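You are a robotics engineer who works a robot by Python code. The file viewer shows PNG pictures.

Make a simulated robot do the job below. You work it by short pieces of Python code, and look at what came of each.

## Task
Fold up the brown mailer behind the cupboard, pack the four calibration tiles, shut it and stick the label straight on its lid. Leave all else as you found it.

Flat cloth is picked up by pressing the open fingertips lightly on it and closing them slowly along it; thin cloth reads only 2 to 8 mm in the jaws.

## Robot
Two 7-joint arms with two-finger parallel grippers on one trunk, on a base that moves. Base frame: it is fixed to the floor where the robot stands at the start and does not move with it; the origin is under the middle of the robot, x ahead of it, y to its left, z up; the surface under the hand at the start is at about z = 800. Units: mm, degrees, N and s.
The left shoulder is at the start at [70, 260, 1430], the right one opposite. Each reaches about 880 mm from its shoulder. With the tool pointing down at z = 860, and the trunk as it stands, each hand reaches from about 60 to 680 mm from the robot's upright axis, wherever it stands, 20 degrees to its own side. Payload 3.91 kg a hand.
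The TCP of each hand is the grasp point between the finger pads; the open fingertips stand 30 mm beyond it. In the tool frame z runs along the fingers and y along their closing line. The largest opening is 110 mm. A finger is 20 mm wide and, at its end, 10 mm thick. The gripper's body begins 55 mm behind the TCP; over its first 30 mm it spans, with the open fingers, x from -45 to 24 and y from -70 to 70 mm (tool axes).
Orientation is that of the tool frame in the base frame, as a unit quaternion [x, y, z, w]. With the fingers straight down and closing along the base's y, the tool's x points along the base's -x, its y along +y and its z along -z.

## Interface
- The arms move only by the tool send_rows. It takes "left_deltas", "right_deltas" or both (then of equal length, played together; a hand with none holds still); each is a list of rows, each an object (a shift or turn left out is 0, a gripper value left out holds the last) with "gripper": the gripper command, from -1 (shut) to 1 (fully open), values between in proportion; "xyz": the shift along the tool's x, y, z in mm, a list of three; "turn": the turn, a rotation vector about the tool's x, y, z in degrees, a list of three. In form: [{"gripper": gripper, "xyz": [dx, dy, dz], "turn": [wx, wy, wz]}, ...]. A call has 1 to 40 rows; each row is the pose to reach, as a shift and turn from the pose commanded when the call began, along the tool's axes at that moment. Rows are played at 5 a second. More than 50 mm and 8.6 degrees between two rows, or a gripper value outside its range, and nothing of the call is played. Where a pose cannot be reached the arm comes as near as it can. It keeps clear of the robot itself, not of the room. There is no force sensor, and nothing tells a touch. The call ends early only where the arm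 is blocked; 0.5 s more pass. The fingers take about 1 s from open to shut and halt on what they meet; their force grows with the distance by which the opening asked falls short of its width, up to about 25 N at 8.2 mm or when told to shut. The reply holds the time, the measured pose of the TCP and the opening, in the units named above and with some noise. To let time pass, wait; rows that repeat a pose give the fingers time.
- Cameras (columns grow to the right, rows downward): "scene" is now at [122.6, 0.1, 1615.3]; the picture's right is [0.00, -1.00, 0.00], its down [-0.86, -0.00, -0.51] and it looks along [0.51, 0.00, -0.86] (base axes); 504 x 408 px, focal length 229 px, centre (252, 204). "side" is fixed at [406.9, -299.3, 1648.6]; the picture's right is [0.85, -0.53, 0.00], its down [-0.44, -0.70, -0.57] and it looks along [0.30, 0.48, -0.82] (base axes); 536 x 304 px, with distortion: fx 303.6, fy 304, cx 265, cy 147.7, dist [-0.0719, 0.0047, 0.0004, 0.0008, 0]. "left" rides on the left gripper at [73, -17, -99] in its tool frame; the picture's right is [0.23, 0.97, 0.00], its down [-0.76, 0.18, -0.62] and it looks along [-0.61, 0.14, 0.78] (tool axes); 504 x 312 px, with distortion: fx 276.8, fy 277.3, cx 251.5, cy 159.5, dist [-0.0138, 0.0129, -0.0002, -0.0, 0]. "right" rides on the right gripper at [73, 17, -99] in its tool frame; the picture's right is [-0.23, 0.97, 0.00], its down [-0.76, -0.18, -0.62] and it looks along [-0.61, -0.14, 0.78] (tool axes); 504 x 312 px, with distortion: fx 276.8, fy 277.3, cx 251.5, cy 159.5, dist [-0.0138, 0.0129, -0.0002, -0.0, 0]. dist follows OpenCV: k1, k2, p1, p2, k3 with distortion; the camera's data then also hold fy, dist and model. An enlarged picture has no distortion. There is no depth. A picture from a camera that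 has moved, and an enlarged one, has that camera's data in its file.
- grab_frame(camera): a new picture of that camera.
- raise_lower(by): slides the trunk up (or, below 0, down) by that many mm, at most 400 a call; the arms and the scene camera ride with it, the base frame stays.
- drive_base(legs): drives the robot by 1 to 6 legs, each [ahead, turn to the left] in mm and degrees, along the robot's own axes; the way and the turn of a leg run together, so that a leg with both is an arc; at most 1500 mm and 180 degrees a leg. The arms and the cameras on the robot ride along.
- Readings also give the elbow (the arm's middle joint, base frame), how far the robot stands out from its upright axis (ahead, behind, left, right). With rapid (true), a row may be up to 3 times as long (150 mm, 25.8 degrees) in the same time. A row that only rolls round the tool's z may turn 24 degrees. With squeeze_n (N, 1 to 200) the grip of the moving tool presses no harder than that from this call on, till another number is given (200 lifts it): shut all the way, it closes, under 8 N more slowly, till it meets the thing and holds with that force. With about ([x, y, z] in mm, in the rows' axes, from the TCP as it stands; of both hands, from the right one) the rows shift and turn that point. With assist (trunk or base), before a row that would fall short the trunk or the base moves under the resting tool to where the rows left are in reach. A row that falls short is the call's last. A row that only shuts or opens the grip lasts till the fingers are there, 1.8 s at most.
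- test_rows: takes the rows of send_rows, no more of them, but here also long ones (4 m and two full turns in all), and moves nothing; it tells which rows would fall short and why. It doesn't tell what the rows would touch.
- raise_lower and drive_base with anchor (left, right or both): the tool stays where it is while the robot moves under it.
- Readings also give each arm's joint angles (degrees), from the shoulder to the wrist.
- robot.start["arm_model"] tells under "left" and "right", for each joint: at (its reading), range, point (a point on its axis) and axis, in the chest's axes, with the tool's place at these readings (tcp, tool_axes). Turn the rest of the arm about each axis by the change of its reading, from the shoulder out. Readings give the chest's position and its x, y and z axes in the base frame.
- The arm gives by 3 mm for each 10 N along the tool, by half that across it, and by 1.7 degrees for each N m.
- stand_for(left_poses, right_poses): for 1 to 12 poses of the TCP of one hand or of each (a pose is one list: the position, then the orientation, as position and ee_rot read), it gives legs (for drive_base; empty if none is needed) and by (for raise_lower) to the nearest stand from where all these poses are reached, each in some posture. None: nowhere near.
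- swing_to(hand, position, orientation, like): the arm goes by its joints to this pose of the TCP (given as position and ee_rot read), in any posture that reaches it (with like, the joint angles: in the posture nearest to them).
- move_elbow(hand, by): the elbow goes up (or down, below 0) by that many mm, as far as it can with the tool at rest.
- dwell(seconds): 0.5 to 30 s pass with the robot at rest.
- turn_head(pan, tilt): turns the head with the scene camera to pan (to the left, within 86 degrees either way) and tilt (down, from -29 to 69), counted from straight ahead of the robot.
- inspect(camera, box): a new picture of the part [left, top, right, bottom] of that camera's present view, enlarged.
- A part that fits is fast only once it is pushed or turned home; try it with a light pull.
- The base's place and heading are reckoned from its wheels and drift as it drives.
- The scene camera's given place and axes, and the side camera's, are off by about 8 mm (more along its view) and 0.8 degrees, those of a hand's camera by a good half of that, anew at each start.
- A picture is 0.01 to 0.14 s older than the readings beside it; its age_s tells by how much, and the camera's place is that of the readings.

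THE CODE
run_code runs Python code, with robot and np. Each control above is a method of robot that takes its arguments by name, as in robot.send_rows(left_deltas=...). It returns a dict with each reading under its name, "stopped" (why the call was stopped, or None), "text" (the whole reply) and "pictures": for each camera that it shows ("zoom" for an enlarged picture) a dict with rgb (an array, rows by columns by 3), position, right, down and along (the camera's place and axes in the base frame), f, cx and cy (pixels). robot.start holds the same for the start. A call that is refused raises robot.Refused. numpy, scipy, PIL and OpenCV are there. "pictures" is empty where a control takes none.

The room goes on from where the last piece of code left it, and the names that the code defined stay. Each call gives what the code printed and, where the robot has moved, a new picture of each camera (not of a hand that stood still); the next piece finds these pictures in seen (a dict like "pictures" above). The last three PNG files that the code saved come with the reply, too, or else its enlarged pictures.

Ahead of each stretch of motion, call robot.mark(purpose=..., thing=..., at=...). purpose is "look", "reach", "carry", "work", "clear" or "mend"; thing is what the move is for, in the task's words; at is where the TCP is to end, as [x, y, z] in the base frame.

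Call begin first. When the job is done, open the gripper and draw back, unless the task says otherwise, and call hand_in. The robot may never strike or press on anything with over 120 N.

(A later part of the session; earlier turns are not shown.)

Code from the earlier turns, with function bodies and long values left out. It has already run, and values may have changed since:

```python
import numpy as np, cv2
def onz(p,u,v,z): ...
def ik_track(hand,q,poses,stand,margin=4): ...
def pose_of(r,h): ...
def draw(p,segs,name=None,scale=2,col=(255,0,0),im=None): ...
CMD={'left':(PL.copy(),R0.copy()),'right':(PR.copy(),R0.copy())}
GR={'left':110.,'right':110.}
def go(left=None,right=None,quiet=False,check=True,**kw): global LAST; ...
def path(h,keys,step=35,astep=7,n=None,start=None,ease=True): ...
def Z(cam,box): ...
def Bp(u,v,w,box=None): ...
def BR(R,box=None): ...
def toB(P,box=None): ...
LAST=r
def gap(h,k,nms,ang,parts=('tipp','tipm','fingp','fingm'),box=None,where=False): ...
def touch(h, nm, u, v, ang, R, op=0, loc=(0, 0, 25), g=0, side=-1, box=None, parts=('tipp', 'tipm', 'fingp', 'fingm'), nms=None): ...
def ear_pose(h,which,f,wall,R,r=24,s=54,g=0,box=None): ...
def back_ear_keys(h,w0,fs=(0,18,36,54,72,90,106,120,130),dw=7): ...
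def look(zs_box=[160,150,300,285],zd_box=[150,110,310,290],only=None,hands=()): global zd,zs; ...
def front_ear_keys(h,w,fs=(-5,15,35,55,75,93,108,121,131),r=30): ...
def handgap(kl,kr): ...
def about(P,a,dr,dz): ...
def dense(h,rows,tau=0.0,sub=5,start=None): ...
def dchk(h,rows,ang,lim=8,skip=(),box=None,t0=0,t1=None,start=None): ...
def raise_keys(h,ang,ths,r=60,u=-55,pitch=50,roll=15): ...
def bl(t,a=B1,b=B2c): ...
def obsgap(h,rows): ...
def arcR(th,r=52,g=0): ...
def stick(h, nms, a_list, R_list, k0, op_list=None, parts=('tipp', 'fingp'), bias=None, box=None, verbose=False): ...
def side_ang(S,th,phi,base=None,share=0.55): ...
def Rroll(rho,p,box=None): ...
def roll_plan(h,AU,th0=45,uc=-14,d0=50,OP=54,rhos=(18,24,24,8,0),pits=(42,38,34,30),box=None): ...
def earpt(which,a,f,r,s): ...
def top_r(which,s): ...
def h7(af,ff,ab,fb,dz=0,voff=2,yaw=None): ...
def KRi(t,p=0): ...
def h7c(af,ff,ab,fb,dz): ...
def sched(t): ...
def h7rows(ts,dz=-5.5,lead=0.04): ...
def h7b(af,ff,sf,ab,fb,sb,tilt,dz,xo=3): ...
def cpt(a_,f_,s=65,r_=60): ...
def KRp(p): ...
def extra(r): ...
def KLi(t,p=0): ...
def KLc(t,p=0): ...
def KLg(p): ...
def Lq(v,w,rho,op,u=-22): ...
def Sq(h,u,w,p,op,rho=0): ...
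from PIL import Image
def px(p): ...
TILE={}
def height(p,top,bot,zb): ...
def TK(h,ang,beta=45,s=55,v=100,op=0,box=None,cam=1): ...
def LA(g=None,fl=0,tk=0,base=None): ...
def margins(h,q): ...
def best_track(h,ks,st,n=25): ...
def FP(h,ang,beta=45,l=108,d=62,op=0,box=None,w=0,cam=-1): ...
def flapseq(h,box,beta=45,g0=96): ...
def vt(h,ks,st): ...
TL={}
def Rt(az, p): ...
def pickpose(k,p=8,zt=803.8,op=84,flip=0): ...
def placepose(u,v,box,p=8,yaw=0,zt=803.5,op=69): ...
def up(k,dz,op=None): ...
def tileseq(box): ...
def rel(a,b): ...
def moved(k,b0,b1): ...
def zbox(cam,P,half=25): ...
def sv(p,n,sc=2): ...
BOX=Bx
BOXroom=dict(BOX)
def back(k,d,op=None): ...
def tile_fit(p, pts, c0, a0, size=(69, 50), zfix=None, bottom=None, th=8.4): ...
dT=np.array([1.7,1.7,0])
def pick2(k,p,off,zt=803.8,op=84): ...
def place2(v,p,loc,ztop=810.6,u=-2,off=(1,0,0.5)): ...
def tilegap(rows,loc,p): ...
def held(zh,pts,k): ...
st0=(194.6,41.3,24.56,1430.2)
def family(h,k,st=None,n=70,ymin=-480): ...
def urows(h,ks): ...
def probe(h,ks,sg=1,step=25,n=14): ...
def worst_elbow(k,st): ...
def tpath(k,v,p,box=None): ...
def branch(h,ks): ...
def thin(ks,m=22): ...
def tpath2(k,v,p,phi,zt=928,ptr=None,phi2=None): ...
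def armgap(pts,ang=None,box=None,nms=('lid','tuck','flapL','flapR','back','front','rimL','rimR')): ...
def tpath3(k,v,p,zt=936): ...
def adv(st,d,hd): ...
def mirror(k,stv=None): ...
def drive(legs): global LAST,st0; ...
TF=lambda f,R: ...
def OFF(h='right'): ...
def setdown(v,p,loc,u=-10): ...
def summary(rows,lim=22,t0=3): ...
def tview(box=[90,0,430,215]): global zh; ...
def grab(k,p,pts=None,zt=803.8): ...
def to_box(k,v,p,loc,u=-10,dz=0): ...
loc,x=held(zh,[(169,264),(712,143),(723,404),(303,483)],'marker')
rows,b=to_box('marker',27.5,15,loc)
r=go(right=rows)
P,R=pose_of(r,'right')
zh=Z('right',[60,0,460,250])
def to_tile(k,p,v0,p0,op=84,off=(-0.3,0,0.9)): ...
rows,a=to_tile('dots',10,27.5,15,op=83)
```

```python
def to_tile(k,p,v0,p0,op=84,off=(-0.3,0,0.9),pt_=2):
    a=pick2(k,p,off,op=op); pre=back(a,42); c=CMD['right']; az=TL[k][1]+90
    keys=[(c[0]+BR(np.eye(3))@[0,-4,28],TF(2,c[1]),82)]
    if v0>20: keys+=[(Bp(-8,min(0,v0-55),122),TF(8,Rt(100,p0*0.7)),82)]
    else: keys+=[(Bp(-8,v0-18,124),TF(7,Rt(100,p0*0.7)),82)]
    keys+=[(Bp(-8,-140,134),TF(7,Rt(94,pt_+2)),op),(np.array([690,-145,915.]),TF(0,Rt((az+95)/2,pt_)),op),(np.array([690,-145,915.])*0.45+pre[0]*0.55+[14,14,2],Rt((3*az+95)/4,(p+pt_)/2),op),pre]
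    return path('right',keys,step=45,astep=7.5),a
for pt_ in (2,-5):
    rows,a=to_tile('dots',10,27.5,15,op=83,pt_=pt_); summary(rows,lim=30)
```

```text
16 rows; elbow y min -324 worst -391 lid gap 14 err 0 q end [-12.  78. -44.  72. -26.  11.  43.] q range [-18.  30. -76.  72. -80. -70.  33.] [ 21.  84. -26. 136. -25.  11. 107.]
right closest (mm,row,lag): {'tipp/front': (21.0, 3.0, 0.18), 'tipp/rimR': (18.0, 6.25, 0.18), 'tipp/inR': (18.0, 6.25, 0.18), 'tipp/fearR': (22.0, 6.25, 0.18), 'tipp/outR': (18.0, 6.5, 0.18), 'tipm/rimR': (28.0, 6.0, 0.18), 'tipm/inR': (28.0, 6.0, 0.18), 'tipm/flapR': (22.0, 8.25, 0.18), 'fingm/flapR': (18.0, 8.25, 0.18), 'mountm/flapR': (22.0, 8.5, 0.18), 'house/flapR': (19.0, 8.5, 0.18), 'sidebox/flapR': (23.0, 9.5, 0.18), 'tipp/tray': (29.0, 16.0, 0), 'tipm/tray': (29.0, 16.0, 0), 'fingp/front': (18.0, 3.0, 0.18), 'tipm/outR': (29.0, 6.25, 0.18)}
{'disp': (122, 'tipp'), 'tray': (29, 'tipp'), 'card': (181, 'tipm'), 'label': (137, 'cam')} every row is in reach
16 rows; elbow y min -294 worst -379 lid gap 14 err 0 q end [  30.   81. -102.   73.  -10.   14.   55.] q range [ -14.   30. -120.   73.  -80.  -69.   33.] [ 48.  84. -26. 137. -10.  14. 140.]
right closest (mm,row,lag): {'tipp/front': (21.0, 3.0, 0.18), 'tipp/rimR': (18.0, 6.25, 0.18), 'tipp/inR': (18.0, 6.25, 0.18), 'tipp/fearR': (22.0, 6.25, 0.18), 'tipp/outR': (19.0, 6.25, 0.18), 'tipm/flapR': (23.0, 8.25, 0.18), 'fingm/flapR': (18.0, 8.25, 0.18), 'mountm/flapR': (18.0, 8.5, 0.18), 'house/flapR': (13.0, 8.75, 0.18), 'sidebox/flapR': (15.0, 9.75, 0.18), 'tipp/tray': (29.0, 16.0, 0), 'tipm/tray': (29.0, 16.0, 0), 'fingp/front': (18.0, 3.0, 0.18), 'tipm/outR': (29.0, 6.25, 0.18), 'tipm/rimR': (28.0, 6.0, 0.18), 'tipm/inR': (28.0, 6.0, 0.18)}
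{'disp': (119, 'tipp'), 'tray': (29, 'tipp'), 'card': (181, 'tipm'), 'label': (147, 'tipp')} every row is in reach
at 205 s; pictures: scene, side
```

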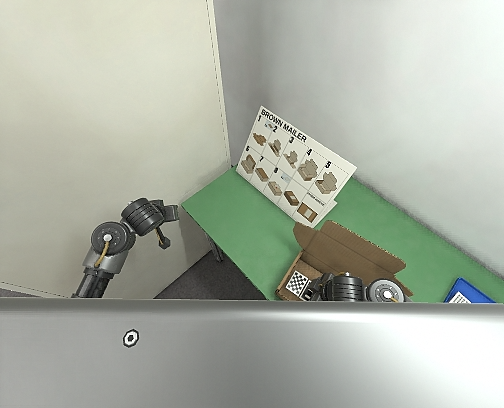

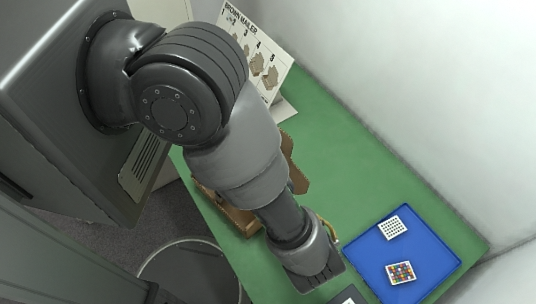

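```python
def to_tile(k,p,v0,p0,op=84,off=(-0.3,0,0.9),pb=20,pw=15,pt_=7):
    a=pick2(k,p,off,op=op); pre=back(a,42); c=CMD['right']; az=TL[k][1]+90
    keys=[(c[0]+BR(np.eye(3))@[0,-4,28],TF(2,Rt(BOX['yaw']+90,p0+2)),82)]
    if v0>20: keys+=[(Bp(-8,min(0,v0-55),120),TF(9,Rt(100,pb)),82)]
    else: keys+=[(Bp(-8,v0-18,122),TF(9,Rt(100,pb-3)),82)]
    w=np.array([685,-152,915.])
    keys+=[(Bp(-10,-135,132),TF(8,Rt(96,pw)),op),(w,TF(2,Rt((az+95)/2,pt_)),op),(w*0.45+pre[0]*0.55+[12,12,2],Rt((3*az+95)/4,(p+pt_)/2),op),pre]
    return path('right',keys,step=45,astep=7.5),a
rows,a=to_tile('dots',10,27.5,15,op=83); summary(rows,lim=24)
o=ik_track('right',np.array(LAST['right_joint angles']),[k[:2] for k in rows],st0)
for k,x in list(zip(rows,o))[1::2]: print(k[0].round(0),x[0].round(0),x[1].round(0),round(armgap(x[3])),worst_elbow(k,st0))
```

```text
16 rows; elbow y min -388 worst -403 lid gap 26 err 0 q end [-27.  70. -11.  69. -43.   5.  28.] q range [-56.  31. -28.  69. -46. -63.  20.] [-16.  72.   2. 134. -26.   5.  44.]
right closest (mm,row,lag): {'tipp/rimR': (15.0, 6.5, 0.18), 'tipp/inR': (15.0, 6.5, 0.18), 'tipp/fearR': (18.0, 6.5, 0.18), 'tipp/outR': (15.0, 6.5, 0.18), 'fingm/flapR': (21.0, 8.25, 0.18), 'tipp/front': (21.0, 3.0, 0.18), 'fingp/front': (18.0, 3.0, 0.18)}
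{'disp': (114, 'cam'), 'tray': (29, 'tipp'), 'card': (180, 'tipm'), 'label': (120, 'cam')} every row is in reach
[545.  95. 888.] [-19.  33. -26. 123. -45. -63.  31.] [ 554. -255. 1116.] 37 -272
[558.  44. 925.] [-31.  39. -19. 132. -33. -62.  21.] [ 542. -318. 1161.] 80 -327
[573. -39. 933.] [-47.  47. -10. 134. -26. -54.  20.] [ 545. -376. 1230.] 93 -381
[ 621. -106.  926.] [-54.  60.  -4. 128. -28. -43.  34.] [ 608. -388. 1295.] 74 -402
[ 693. -156.  914.] [-56.  70.   1. 117. -32. -29.  44.] [ 658. -375. 1332.] 77 -400
[ 770. -181.  901.] [-49.  72.   0. 102. -36. -15.  43.] [ 680. -360. 1333.] 119 -386
[ 831. -212.  888.] [-38.  72.  -5.  86. -40.  -4.  37.] [ 690. -347. 1317.] 178 -370
[ 873. -249.  876.] [-27.  70. -11.  69. -43.   5.  28.] [ 697. -332. 1297.] 233 -354
at 205 s; pictures: scene, side
```

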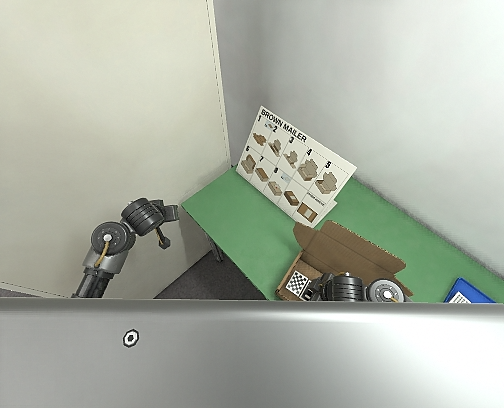

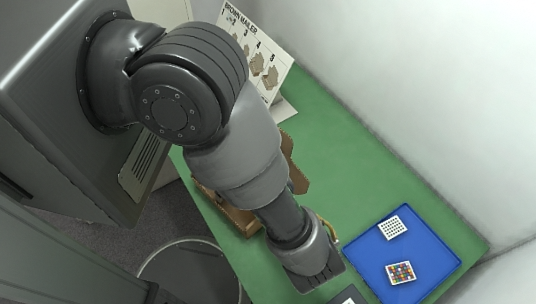

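```python
rows,a=to_tile('dots',17,27.5,15,op=82,pt_=9); summary(rows,lim=16)
robot.mark(purpose='reach',thing='dot calibration tile',at=[float(v) for v in a[0]])
r=go(right=rows); tview()
```

```text
16 rows; elbow y min -390 worst -405 lid gap 26 err 0 q end [-30.  69. -10.  65. -38.  15.  26.] q range [-58.  31. -28.  65. -46. -63.  20.] [-16.  72.   5. 134. -26.  15.  42.]
right closest (mm,row,lag): {'tipp/rimR': (15.0, 6.25, 0.18), 'tipp/inR': (15.0, 6.25, 0.18), 'tipp/outR': (15.0, 6.5, 0.18)}
{'disp': (107, 'cam'), 'tray': (28, 'tipp'), 'card': (180, 'tipm'), 'label': (115, 'cam')} every row is in reach
left at [339.7 604.  950.3] off cmd [-1.4 -1.7  0.2] rot off [ 0.1 -0.5 -0.1] open 26.1 q [ -1.  19.  -9. 111. -31. -77.  57.] elbow [  18.  396. 1076.]
right at [ 872.7 -257.2  875.4] off cmd [ 0.6 -0.1  0.7] rot off [ 0.   0.2 -0.1] open 82.3 q [-31.  69.  -8.  65. -40.  14.  25.] elbow [ 691. -339. 1296.]
t 208.5 stopped None chest [228.1, 64.3, 1431.0]
at 208 s; pictures: scene, right, side, t3.png
```

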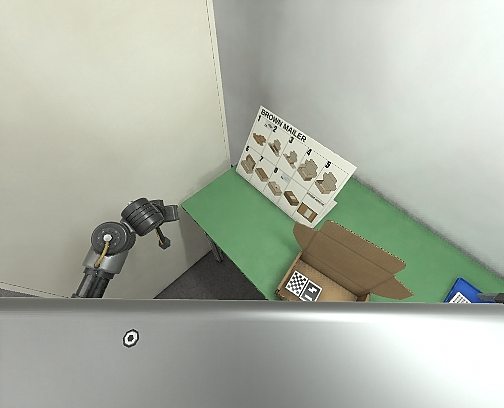

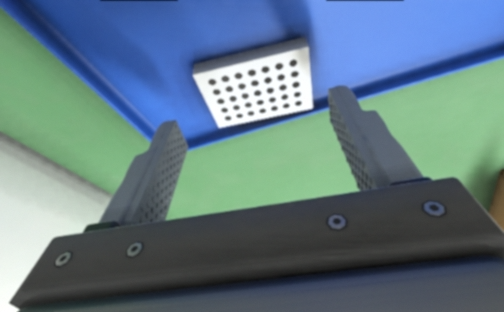

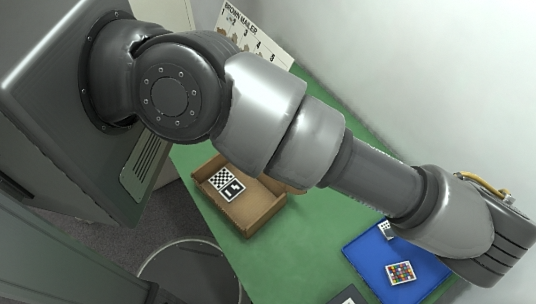

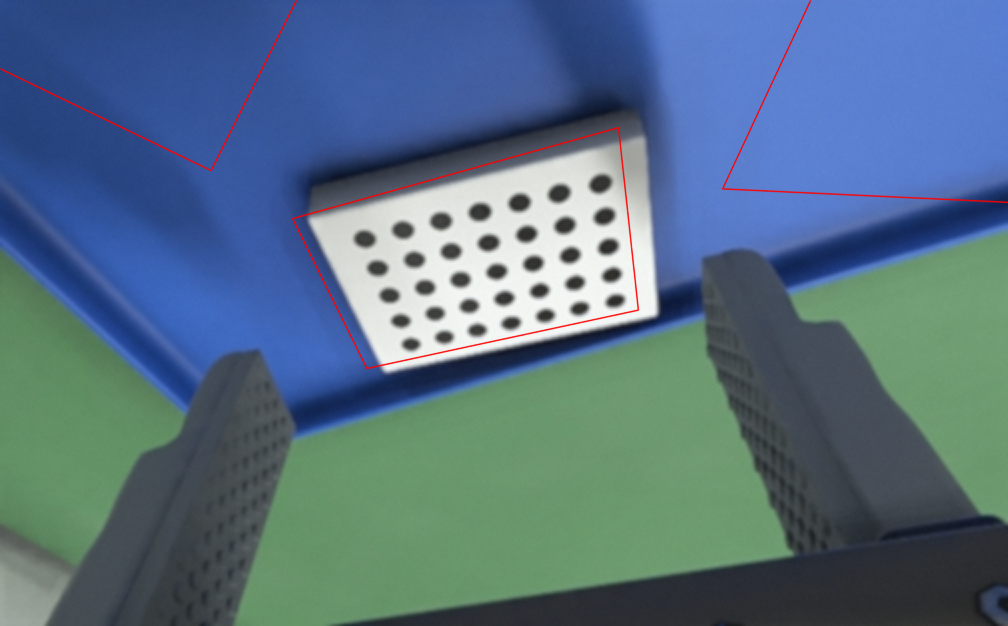

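```python
loc=grab('dots',17,[(309,216),(645,135),(659,316),(385,373)]); print(loc.round(1))
zh=Z('right',[130,30,390,200]); sv(zh,'t3.png')
def to_box(k,v,p,loc,u=-10,dz=0,pt_=9,pw=16,pb=20,off=(0.7,1.4,2.6)):
    b=place2(v,p,loc,u=u,ztop=810.3+dz,off=off); c=CMD['right']; az=TL[k][1]+90; w=np.array([685,-152,922.]); c1=c[0]+[-8,5,38]
    keys=[(c1,c[1],0),(w*0.45+c1*0.55+[10,12,6],Rt((3*az+95)/4,(p+pt_)/2),0),(w,TF(2,Rt((az+95)/2,pt_)),0),(Bp(-12,-135,136),TF(8,Rt(97,pw)),0)]
    if v>-50: keys+=[(Bp(-8,v-24,120),TF(8,Rt(101,pb)),0),(b[0]+BR(np.eye(3))@[0,-4,26],TF(2,b[1]),0)]
    else: keys+=[(Bp(-8,v+1,124),TF(8,Rt(101,pb)),0),(b[0]+BR(np.eye(3))@[0,3,48],TF(4,b[1]),0)]
    return path('right',keys+[up(b,7)],step=45,astep=7.5),b
rows,b=to_box('dots',-26,17,loc); summary(rows); print(tilegap(rows,loc,17))
```

```text
tile [ 870.6 -233.8  810.6   -7.2] res 1.6
open 69.3 low tip edge [ 868.  -243.8  804.6] off [-0.7 -0.6  1.5] [-19.9, 63.8, -15.5, 57.8, -40.8, 12.7, 20.0] [685.8, -315.3, 1256.4]
[-1.8 -1.3 26.7]
16 rows; elbow y min -394 worst -407 lid gap 37 err 0 q end [-22.  36. -25. 114. -40. -51.  24.] q range [-60.  36. -25.  66. -40. -59.  19.] [-22.  71.   7. 135. -26.  11.  42.]
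right closest (mm,row,lag): {'tipp/base': (6.0, 16.0, 0), 'tipm/base': (6.0, 16.0, 0), 'tipp/table': (8.0, 16.0, 0), 'tipm/table': (8.0, 16.0, 0), 'house/front': (17.0, 16.0, 0)}
{'disp': (114, 'cam'), 'tray': (16, 'tipp'), 'card': (220, 'house'), 'label': (121, 'cam')} every row is in reach
(10, 'B', np.float64(9.5), 0.18)
at 211 s; pictures: scene, right, side, t3.png
```

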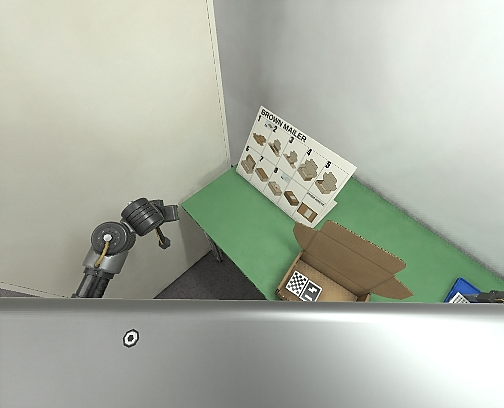

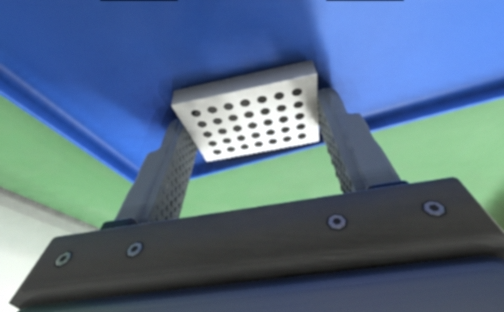

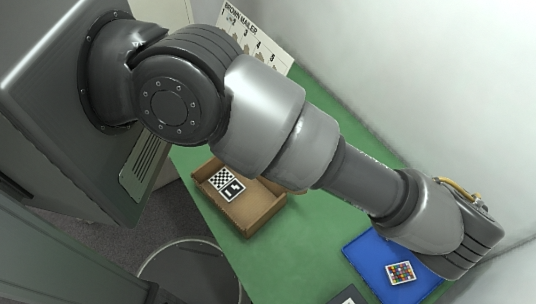

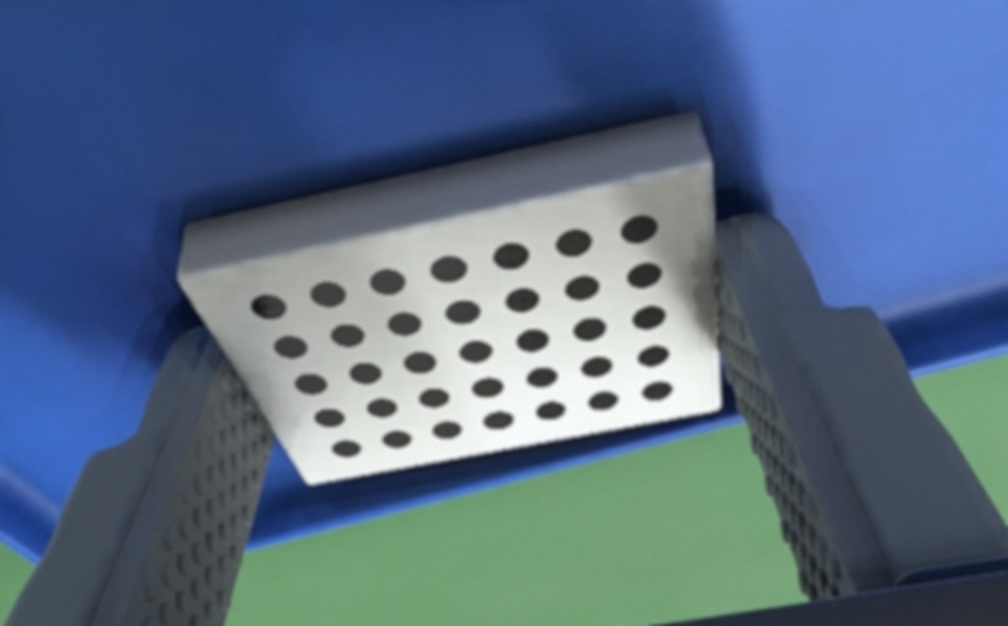

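```python
loc,x=held(zh,[(178,277),(712,160),(722,409),(309,486)],'dots'); print(loc.round(1))
rows,b=to_box('dots',-25.5,17,loc)
rows=rows+[up(b,1.5),b,(b[0],b[1],82)]
robot.mark(purpose='carry',thing='dot calibration tile',at=[float(v) for v in b[0]])
r=go(right=rows); P,R=pose_of(r,'right'); print('tile in box',toB(P+R@loc).round(1))
zh=Z('right',[60,0,460,250]); sv(zh,'t3.png')
rows,a=to_tile('colour',7,-25.5,17,op=84,pt_=7); summary(rows,lim=20)
o=ik_track('right',np.array(LAST['right_joint angles']),[k[:2] for k in rows+[a]],st0)
for k,x in list(zip(rows+[a],o))[1::2]: print(k[0].round(0),x[0].round(0),x[1].round(0),round(armgap(x[3])),worst_elbow(k,st0),'wrist y',x[3][4:,1].round(0),'cam y',round((k[0]+k[1]@[102,36,-126])[1]))
```

```text
tile [ 869.4 -231.8  811.2   -7.5] res 1.2
[-3.5  0.3 27.2]
left at [339.2 604.3 950.2] off cmd [-1.9 -1.4  0.1] rot off [ 0.1 -0.5 -0.1] open 26.1 q [ -1.  19.  -9. 111. -31. -77.  57.] elbow [  18.  396. 1076.]
right at [553.9  54.2 836.1] off cmd [0.9 1.1 3.4] rot off [ 0.1  0.3 -0.2] open 82.1 q [-22.  36. -25. 113. -39. -51.  24.] elbow [ 558. -277. 1129.]
t 215.0 stopped None chest [226.9, 63.9, 1431.8]
tile in box [-10.2 -25.8  10.1]
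16 rows; elbow y min -389 worst -404 lid gap 51 err 0 q end [-57.  64.  11.  74. -36.   4.  36.] q range [-61.  38. -24.  74. -38. -64.  21.] [-25.  70.  14. 134. -25.   4.  50.]
right closest (mm,row,lag): {'tipp/outR': (15.0, 6.0, 0.18), 'tipp/rimR': (14.0, 5.75, 0.18), 'tipp/inR': (14.0, 5.75, 0.18), 'tipp/fearR': (18.0, 6.0, 0.18), 'fingm/flapR': (18.0, 7.75, 0.18)}
{'disp': (63, 'fingp'), 'tray': (30, 'tipp'), 'card': (215, 'tipm'), 'label': (95, 'fingp')} every row is in reach
[555.  49. 893.] [-26.  40. -24. 126. -37. -57.  25.] [ 560. -301. 1151.] 60 -313 wrist y [-75. -13.   5.] cam y -93
[561.  27. 929.] [-31.  43. -21. 134. -34. -63.  27.] [ 561. -324. 1173.] 80 -335 wrist y [-95. -31. -14.] cam y -113
[581. -58. 932.] [-49.  51.  -9. 133. -25. -52.  24.] [ 561. -383. 1249.] 90 -389 wrist y [-172. -108.  -93.] cam y -192
[ 642. -115.  923.] [-53.  64.  -4. 126. -29. -41.  43.] [ 628. -382. 1304.] 65 -400 wrist y [-198. -149. -139.] cam y -235
[ 704. -173.  911.] [-59.  70.   3. 114. -30. -26.  50.] [ 659. -377. 1341.] 92 -403 wrist y [-232. -197. -190.] cam y -283
[ 752. -234.  898.] [-60.  65.  14. 100. -38. -15.  44.] [ 632. -389. 1330.] 156 -404 wrist y [-283. -257. -251.] cam y -339
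[ 782. -295.  886.] [-60.  65.  14.  87. -37.  -5.  40.] [ 632. -388. 1328.] 219 -402 wrist y [-331. -317. -310.] cam y -394
[ 799. -347.  876.] [-57.  64.  11.  74. -36.   4.  36.] [ 634. -384. 1319.] 272 -398 wrist y [-372. -368. -362.] cam y -442
at 215 s; pictures: scene, right, side, t3.png
```

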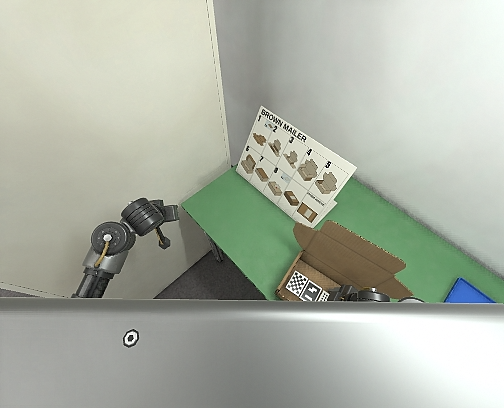

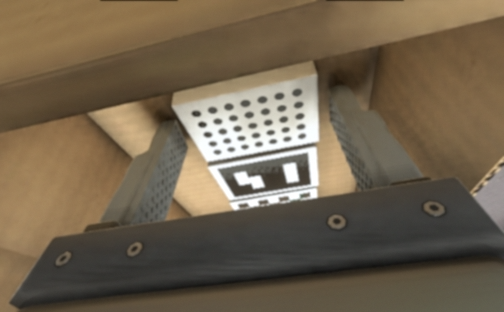

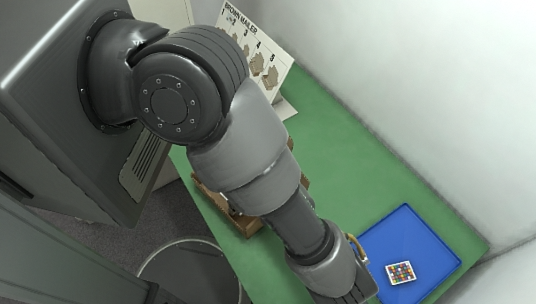

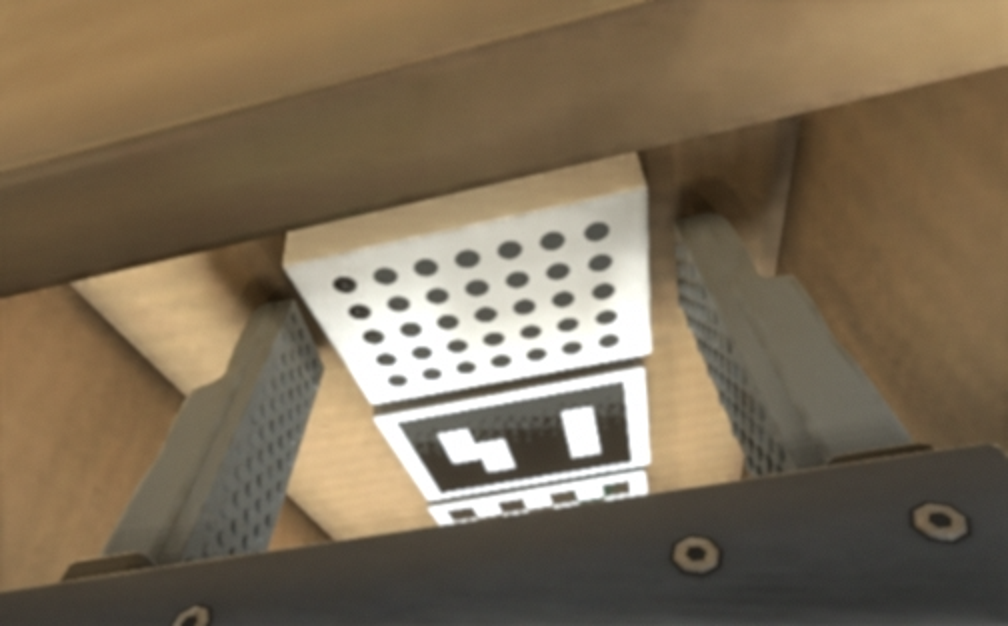

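```python
robot.mark(purpose='reach',thing='colour calibration tile',at=[float(v) for v in a[0]])
r=go(right=rows); tview()
z1=zbox('side',[Bp(-77,115,0),Bp(77,115,77),Bp(77,-115,77),Bp(-77,-115,0)],4); sv(z1,'t1.png')
```

```text
left at [339.3 604.2 950.2] off cmd [-1.8 -1.5  0.1] rot off [ 0.1 -0.5 -0.1] open 26.1 q [ -1.  18.  -8. 111. -32. -77.  56.] elbow [  18.  389. 1067.]
right at [ 796.8 -348.2  875.6] off cmd [-2.5 -1.4  0. ] rot off [ 0.1 -0.  -0.1] open 83.0 q [-56.  61.  18.  74. -42.   1.  31.] elbow [ 616. -387. 1308.]
t 218.8 stopped None chest [226.3, 64.8, 1430.6]
at 219 s; pictures: scene, right, side, t3.png, t1.png
```

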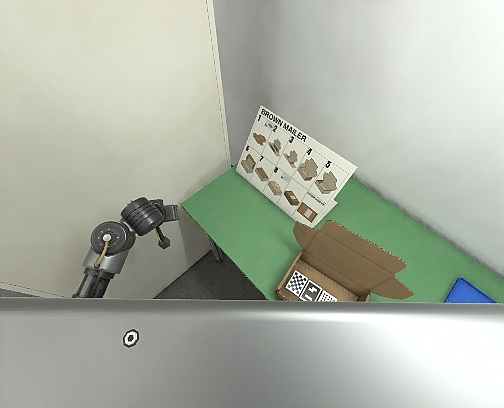

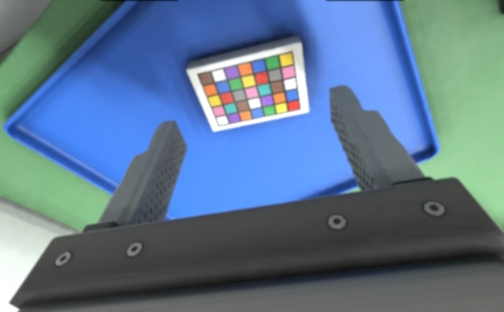

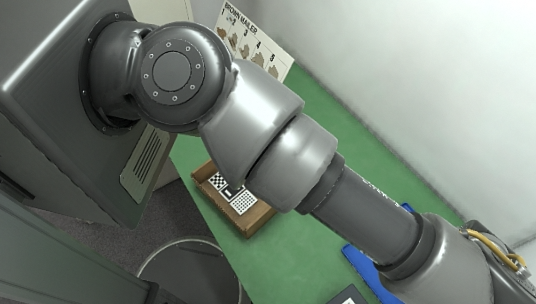

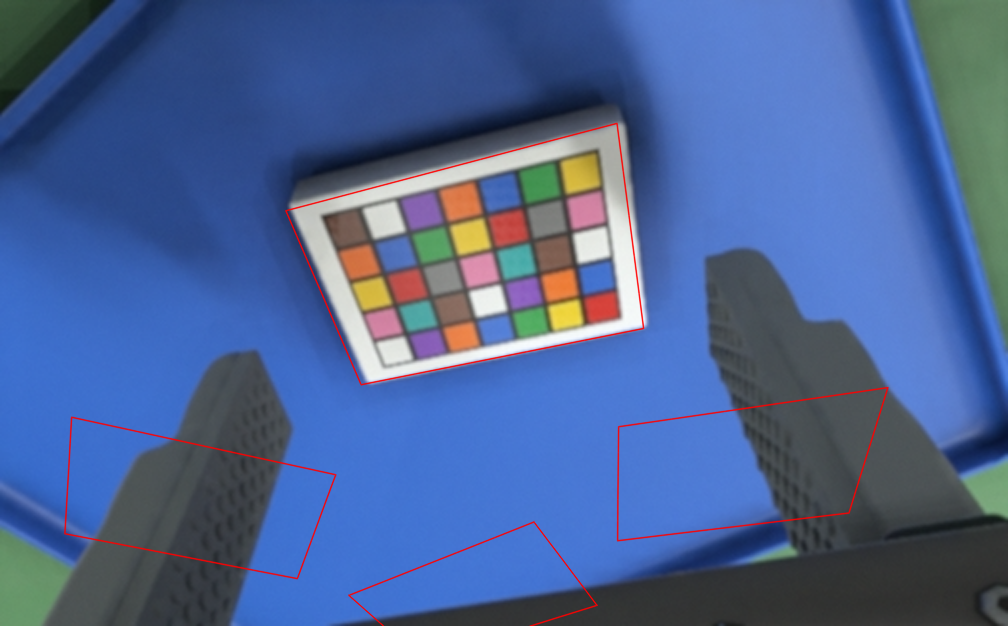

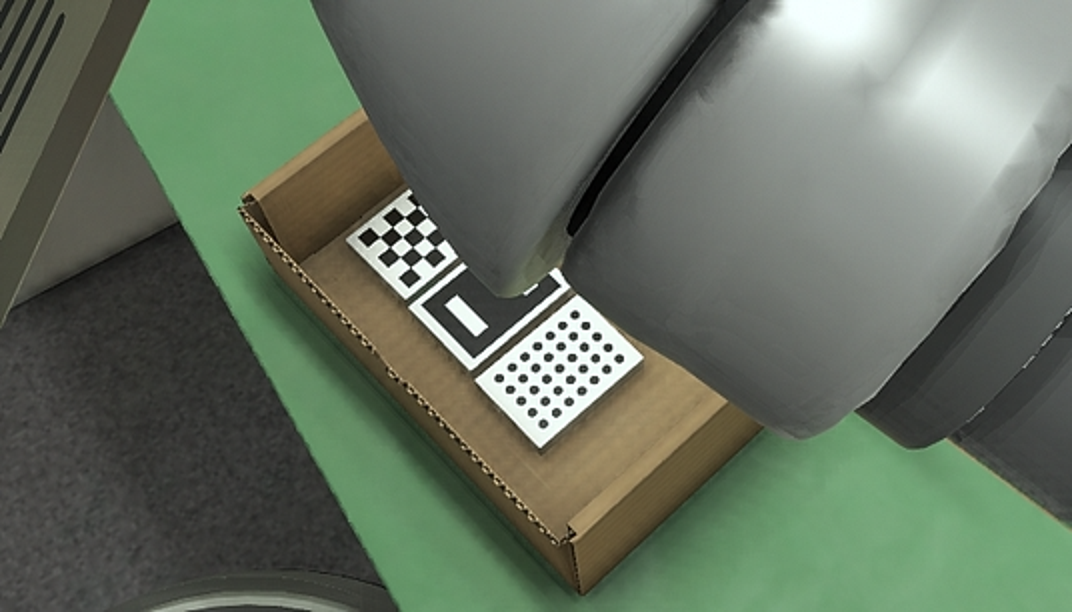

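```python
for q_ in [(476,378),(576,296),(644,357),(540,447),(346,238),(407,299)]: print(toB(onz(z1,*px(q_),810.4),BOXroom).round(1))
for q_,z in [((571,524),878),((566,545),876),((247,197),878)]: print('wall',toB(onz(z1,*px(q_),z),BOXroom).round(1))
loc=grab('colour',7,[(289,207),(622,123),(647,327),(366,383)]); print(loc.round(1))
zh=Z('right',[130,30,390,200]); sv(zh,'t3.png')
rows,b=to_box('colour',-79,7,loc,pt_=7,pw=13,pb=11); summary(rows); print(tilegap(rows,loc,7))
o=ik_track('right',np.array(LAST['right_joint angles']),[k[:2] for k in rows],st0)
for k,x in list(zip(rows,o))[1::2]: print(k[0].round(0),toB(k[0]).round(0),x[0].round(0),x[1].round(0),round(armgap(x[3])),worst_elbow(k,st0))
```

```text
[-40.7  -5.3   9.4]
[25.5 -6.4  9.4]
[ 27.2 -55.5   9.4]
[-41.8 -54.9   9.4]
[-38.4 103.    9.4]
[-37.8  53.    9.4]
wall [ -70.1 -115.3   77. ]
wall [ -77.5 -120.1   75. ]
wall [-73.9 117.9  77. ]
tile [ 801.4 -338.2  811.4  -21.2] res 2.4
open 69.1 low tip edge [ 798.7 -343.6  806.2] off [-1.7  2.4  2.4] [-43.7, 58.9, 7.3, 65.4, -41.7, 1.4, 26.5] [625.1, -366.9, 1268.8]
[ 3.5 -0.6 25.8]
15 rows; elbow y min -394 worst -406 lid gap 30 err 0 q end [-19.  40. -27. 115. -52. -59.  37.] q range [-59.  40. -28.  73. -62. -67.  29.] [-19.  61.  20. 136. -41.  -0.  53.]
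right closest (mm,row,lag): {'tipp/base': (8.0, 15.0, 0), 'tipm/base': (8.0, 15.0, 0), 'fingp/rimR': (18.0, 15.0, 0), 'fingm/rimR': (18.0, 15.0, 0), 'fingp/inR': (18.0, 15.0, 0), 'fingm/inR': (18.0, 15.0, 0), 'mountp/rimR': (15.0, 15.0, 0), 'mountm/rimR': (15.0, 15.0, 0), 'house/rimR': (15.0, 15.0, 0), 'mountp/inR': (15.0, 15.0, 0), 'mountm/inR': (15.0, 15.0, 0), 'house/inR': (15.0, 15.0, 0), 'tipp/table': (10.0, 15.0, 0), 'tipm/table': (10.0, 15.0, 0), 'house/front': (22.0, 15.0, 0), 'fingp/fearR': (21.0, 15.0, 0), 'mountp/fearR': (19.0, 15.0, 0), 'fingm/fearR': (22.0, 15.0, 0), 'house/fearR': (19.0, 15.0, 0), 'house/bearR': (19.0, 15.0, 0), 'mountp/outR': (21.0, 15.0, 0), 'mountm/outR': (21.0, 15.0, 0), 'house/outR': (18.0, 15.0, 0), 'tipp/rimR': (20.0, 12.25, 0.18), 'tipp/inR': (20.0, 12.25, 0.18), 'tipm/rimR': (20.0, 12.5, 0.18), 'tipm/inR': (20.0, 12.5, 0.18)}
{'disp': (88, 'house'), 'tray': (18, 'tipp'), 'card': (242, 'j6'), 'label': (106, 'house')} every row is in reach
(-1, 'R', np.float64(13.0), 0.18)
[ 789. -327.  880.] [ 144. -458.   79.] [-57.  61.  18.  79. -42.  -2.  33.] [ 615. -391. 1310.] 251 -401
[ 761. -253.  898.] [ 131. -380.   97.] [-59.  60.  20.  96. -44. -14.  40.] [ 612. -394. 1315.] 176 -405
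[ 715. -186.  915.] [  99. -304.  114.] [-58.  60.  17. 112. -45. -26.  45.] [ 607. -394. 1309.] 106 -406
[ 652. -123.  928.] [  50. -230.  127.] [-53.  56.   8. 125. -44. -40.  44.] [ 590. -390. 1282.] 67 -402
[583. -65. 936.] [  -5. -160.  135.] [-49.  45.   0. 134. -41. -54.  30.] [ 532. -381. 1233.] 92 -390
[565.  12. 928.] [ -8. -81. 127.] [-24.  45. -23. 134. -58. -67.  50.] [ 592. -304. 1167.] 64 -335
[561.  15. 867.] [-11. -77.  66.] [-19.  41. -27. 121. -57. -63.  44.] [ 586. -278. 1143.] 30 -306
at 221 s; pictures: scene, right, side, t3.png
```

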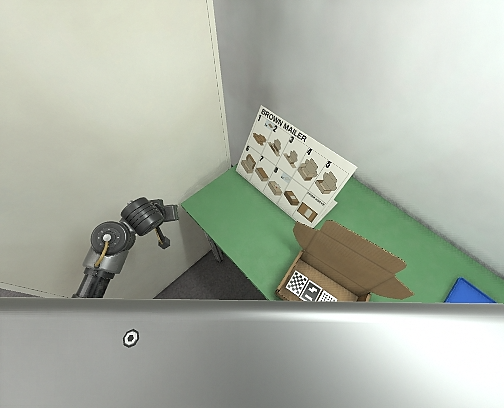

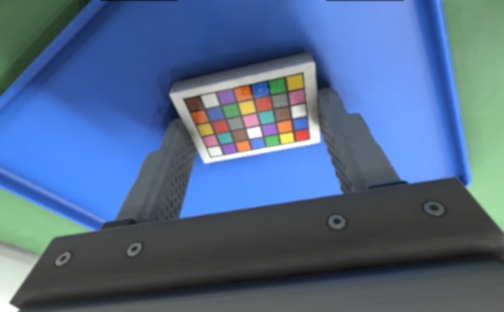

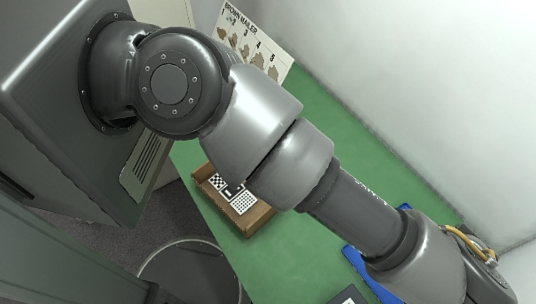

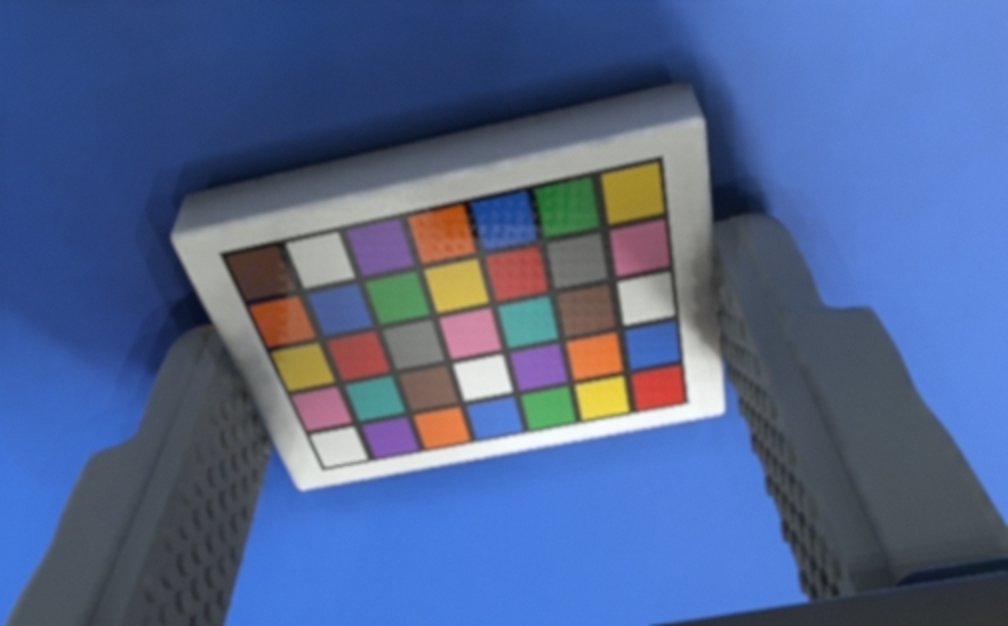

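```python
loc,x=held(zh,[(172,239),(705,118),(725,413),(301,491)],'colour'); print(loc.round(1))
b=place2(-79.5,7,loc,u=-10,ztop=810.3,off=(0.7,1.3,3.0)); c=CMD['right']; az=TL['colour'][1]+90; w=np.array([685,-152,922.]); c1=c[0]+[-8,5,38]
Bv=lambda v,z:b[0]+BR(np.eye(3))@[0,v,z]
keys=[(c1,c[1],0),(w*0.45+c1*0.55+[10,12,6],Rt((3*az+95)/4,7),0),(w,TF(2,Rt((az+95)/2,7)),0),(Bp(-12,-135,138),TF(8,Rt(97,13)),0),(Bv(14,92),TF(8,Rt(101,11)),0),(Bv(14,50),TF(4,b[1]),0),(Bv(1,13),b[1],0)]
rows=path('right',keys,step=43,astep=7.5); print(tilegap(rows,loc,7)); summary(rows,lim=12)
robot.mark(purpose='carry',thing='colour calibration tile',at=[float(v) for v in b[0]])
r=go(right=rows); P,R=pose_of(r,'right'); print('tile in box',toB(P+R@loc).round(1))
zh=Z('right',[60,0,460,250]); sv(zh,'t3.png')
```

```text
tile [ 801.1 -336.   811.2  -21.2] res 2.4
[ 1.5  0.5 26. ]
(6, 'R', np.float64(16.0), 0)
16 rows; elbow y min -394 worst -406 lid gap 21 err 0 q end [-18.  42. -30. 116. -52. -58.  41.] q range [-59.  42. -32.  72. -65. -68.  28.] [-14.  61.  20. 136. -41.   0.  59.]
right closest (mm,row,lag): {}
{'disp': (88, 'house'), 'tray': (17, 'tipp'), 'card': (239, 'house'), 'label': (106, 'house')} every row is in reach
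left at [340.  604.  949.3] off cmd [-1.1 -1.7 -0.8] rot off [ 0.1 -0.6 -0.1] open 26.1 q [ -1.  19.  -9. 111. -31. -77.  57.] elbow [  18.  393. 1071.]
right at [562.3  10.5 849.9] off cmd [ 0.5 -0.2  3.6] rot off [ 0.3 -0.1  0. ] open 69.1 q [-17.  44. -32. 117. -52. -58.  43.] elbow [ 605. -280. 1148.]
t 224.7 stopped None chest [226.8, 64.0, 1430.9]
tile in box [-10.9 -79.9  22.9]
at 225 s; pictures: scene, right, side, t3.png
```

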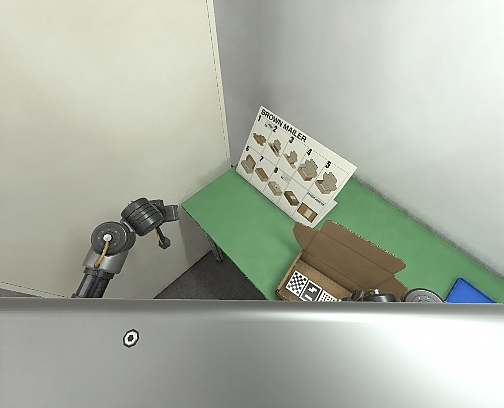

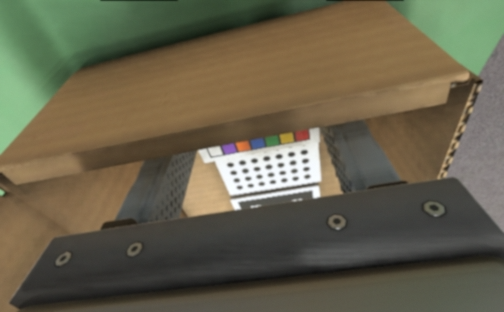

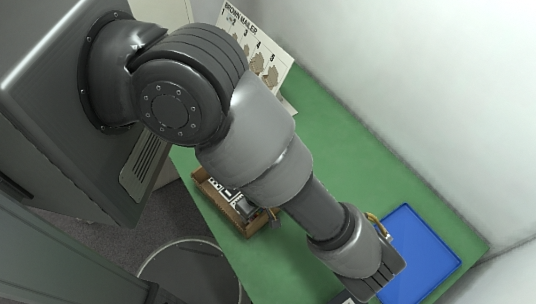

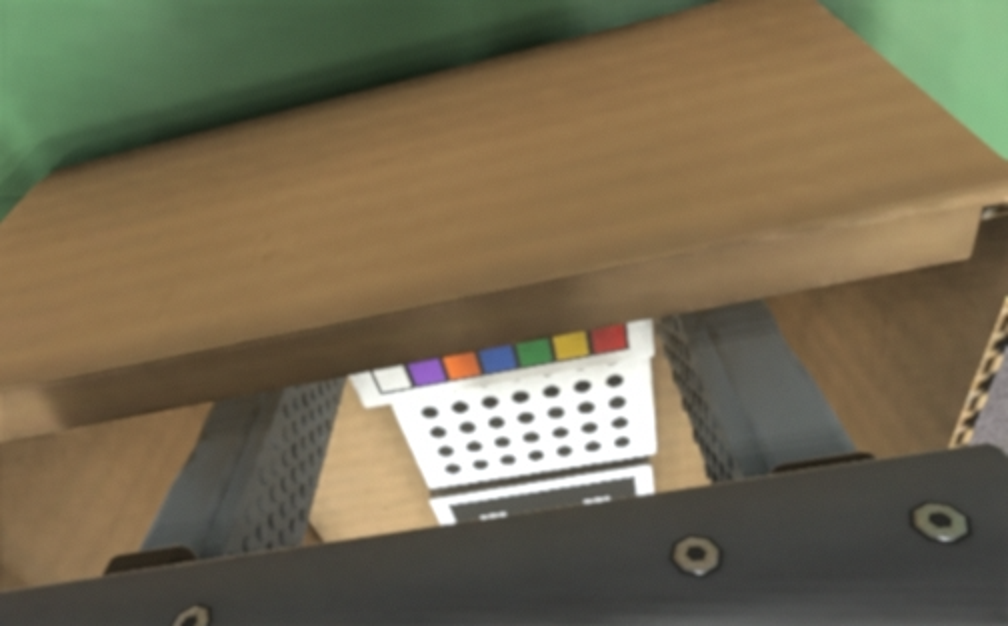

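```python
d=[toB(onz(zh,*px(q_),810.6)) for q_ in [(430,488),(656,454)]]; print('dots far edge',np.round(d,1))
w_=[toB(onz(zh,*px(q_),878.2)) for q_ in [(0,441),(970,256)]]; print('rim inner edge',np.round(w_,1))
f=[toB(onz(zh,*px(q_),801+22.9)) for q_ in [(366,407),(654,354)]]; print('held far edge',np.round(f,1))
gl=np.mean(d,0)[1]-49.8-np.mean(f,0)[1]; gr=np.mean(f,0)[1]-49.8-(np.mean(w_,0)[1]+1.2); print('gaps left/right',round(gl,1),round(gr,1))
if gl>1.5 and gr>1.5:
    vv=-79.9+(gl-gr)/2
    b=place2(vv,7,loc,u=-10,ztop=810.3,off=OFF()); r=go(right=[up(b,6),up(b,1.5),b,(b[0],b[1],82)]); P,R=pose_of(r,'right'); print('tile in box',toB(P+R@loc).round(1))
    zh=Z('right',[60,0,460,250]); sv(zh,'t3.png')
```

```text
dots far edge [[ 22.4  -5.1   9.6]
 [-45.8  -3.5   9.6]]
rim inner edge [[  47.4 -114.3   77.2]
 [ -71.3 -113.9   77.2]]
held far edge [[ 23.1 -56.4  22.9]
 [-45.4 -56.2  22.9]]
gaps left/right 2.2 6.9
left at [340.2 604.1 949.3] off cmd [-0.9 -1.6 -0.8] rot off [ 0.1 -0.5 -0.1] open 26.1 q [ -1.  19.  -9. 111. -31. -77.  57.] elbow [  18.  393. 1071.]
right at [562.6   9.1 835.4] off cmd [-0.1  0.5  2.7] rot off [0.3 0.  0.1] open 82.1 q [-18.  43. -32. 114. -46. -57.  37.] elbow [ 599. -277. 1146.]
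t 225.8 stopped None chest [227.0, 64.1, 1430.9]
tile in box [-11.  -81.3   8.4]
at 226 s; pictures: scene, right, side, t3.png
```

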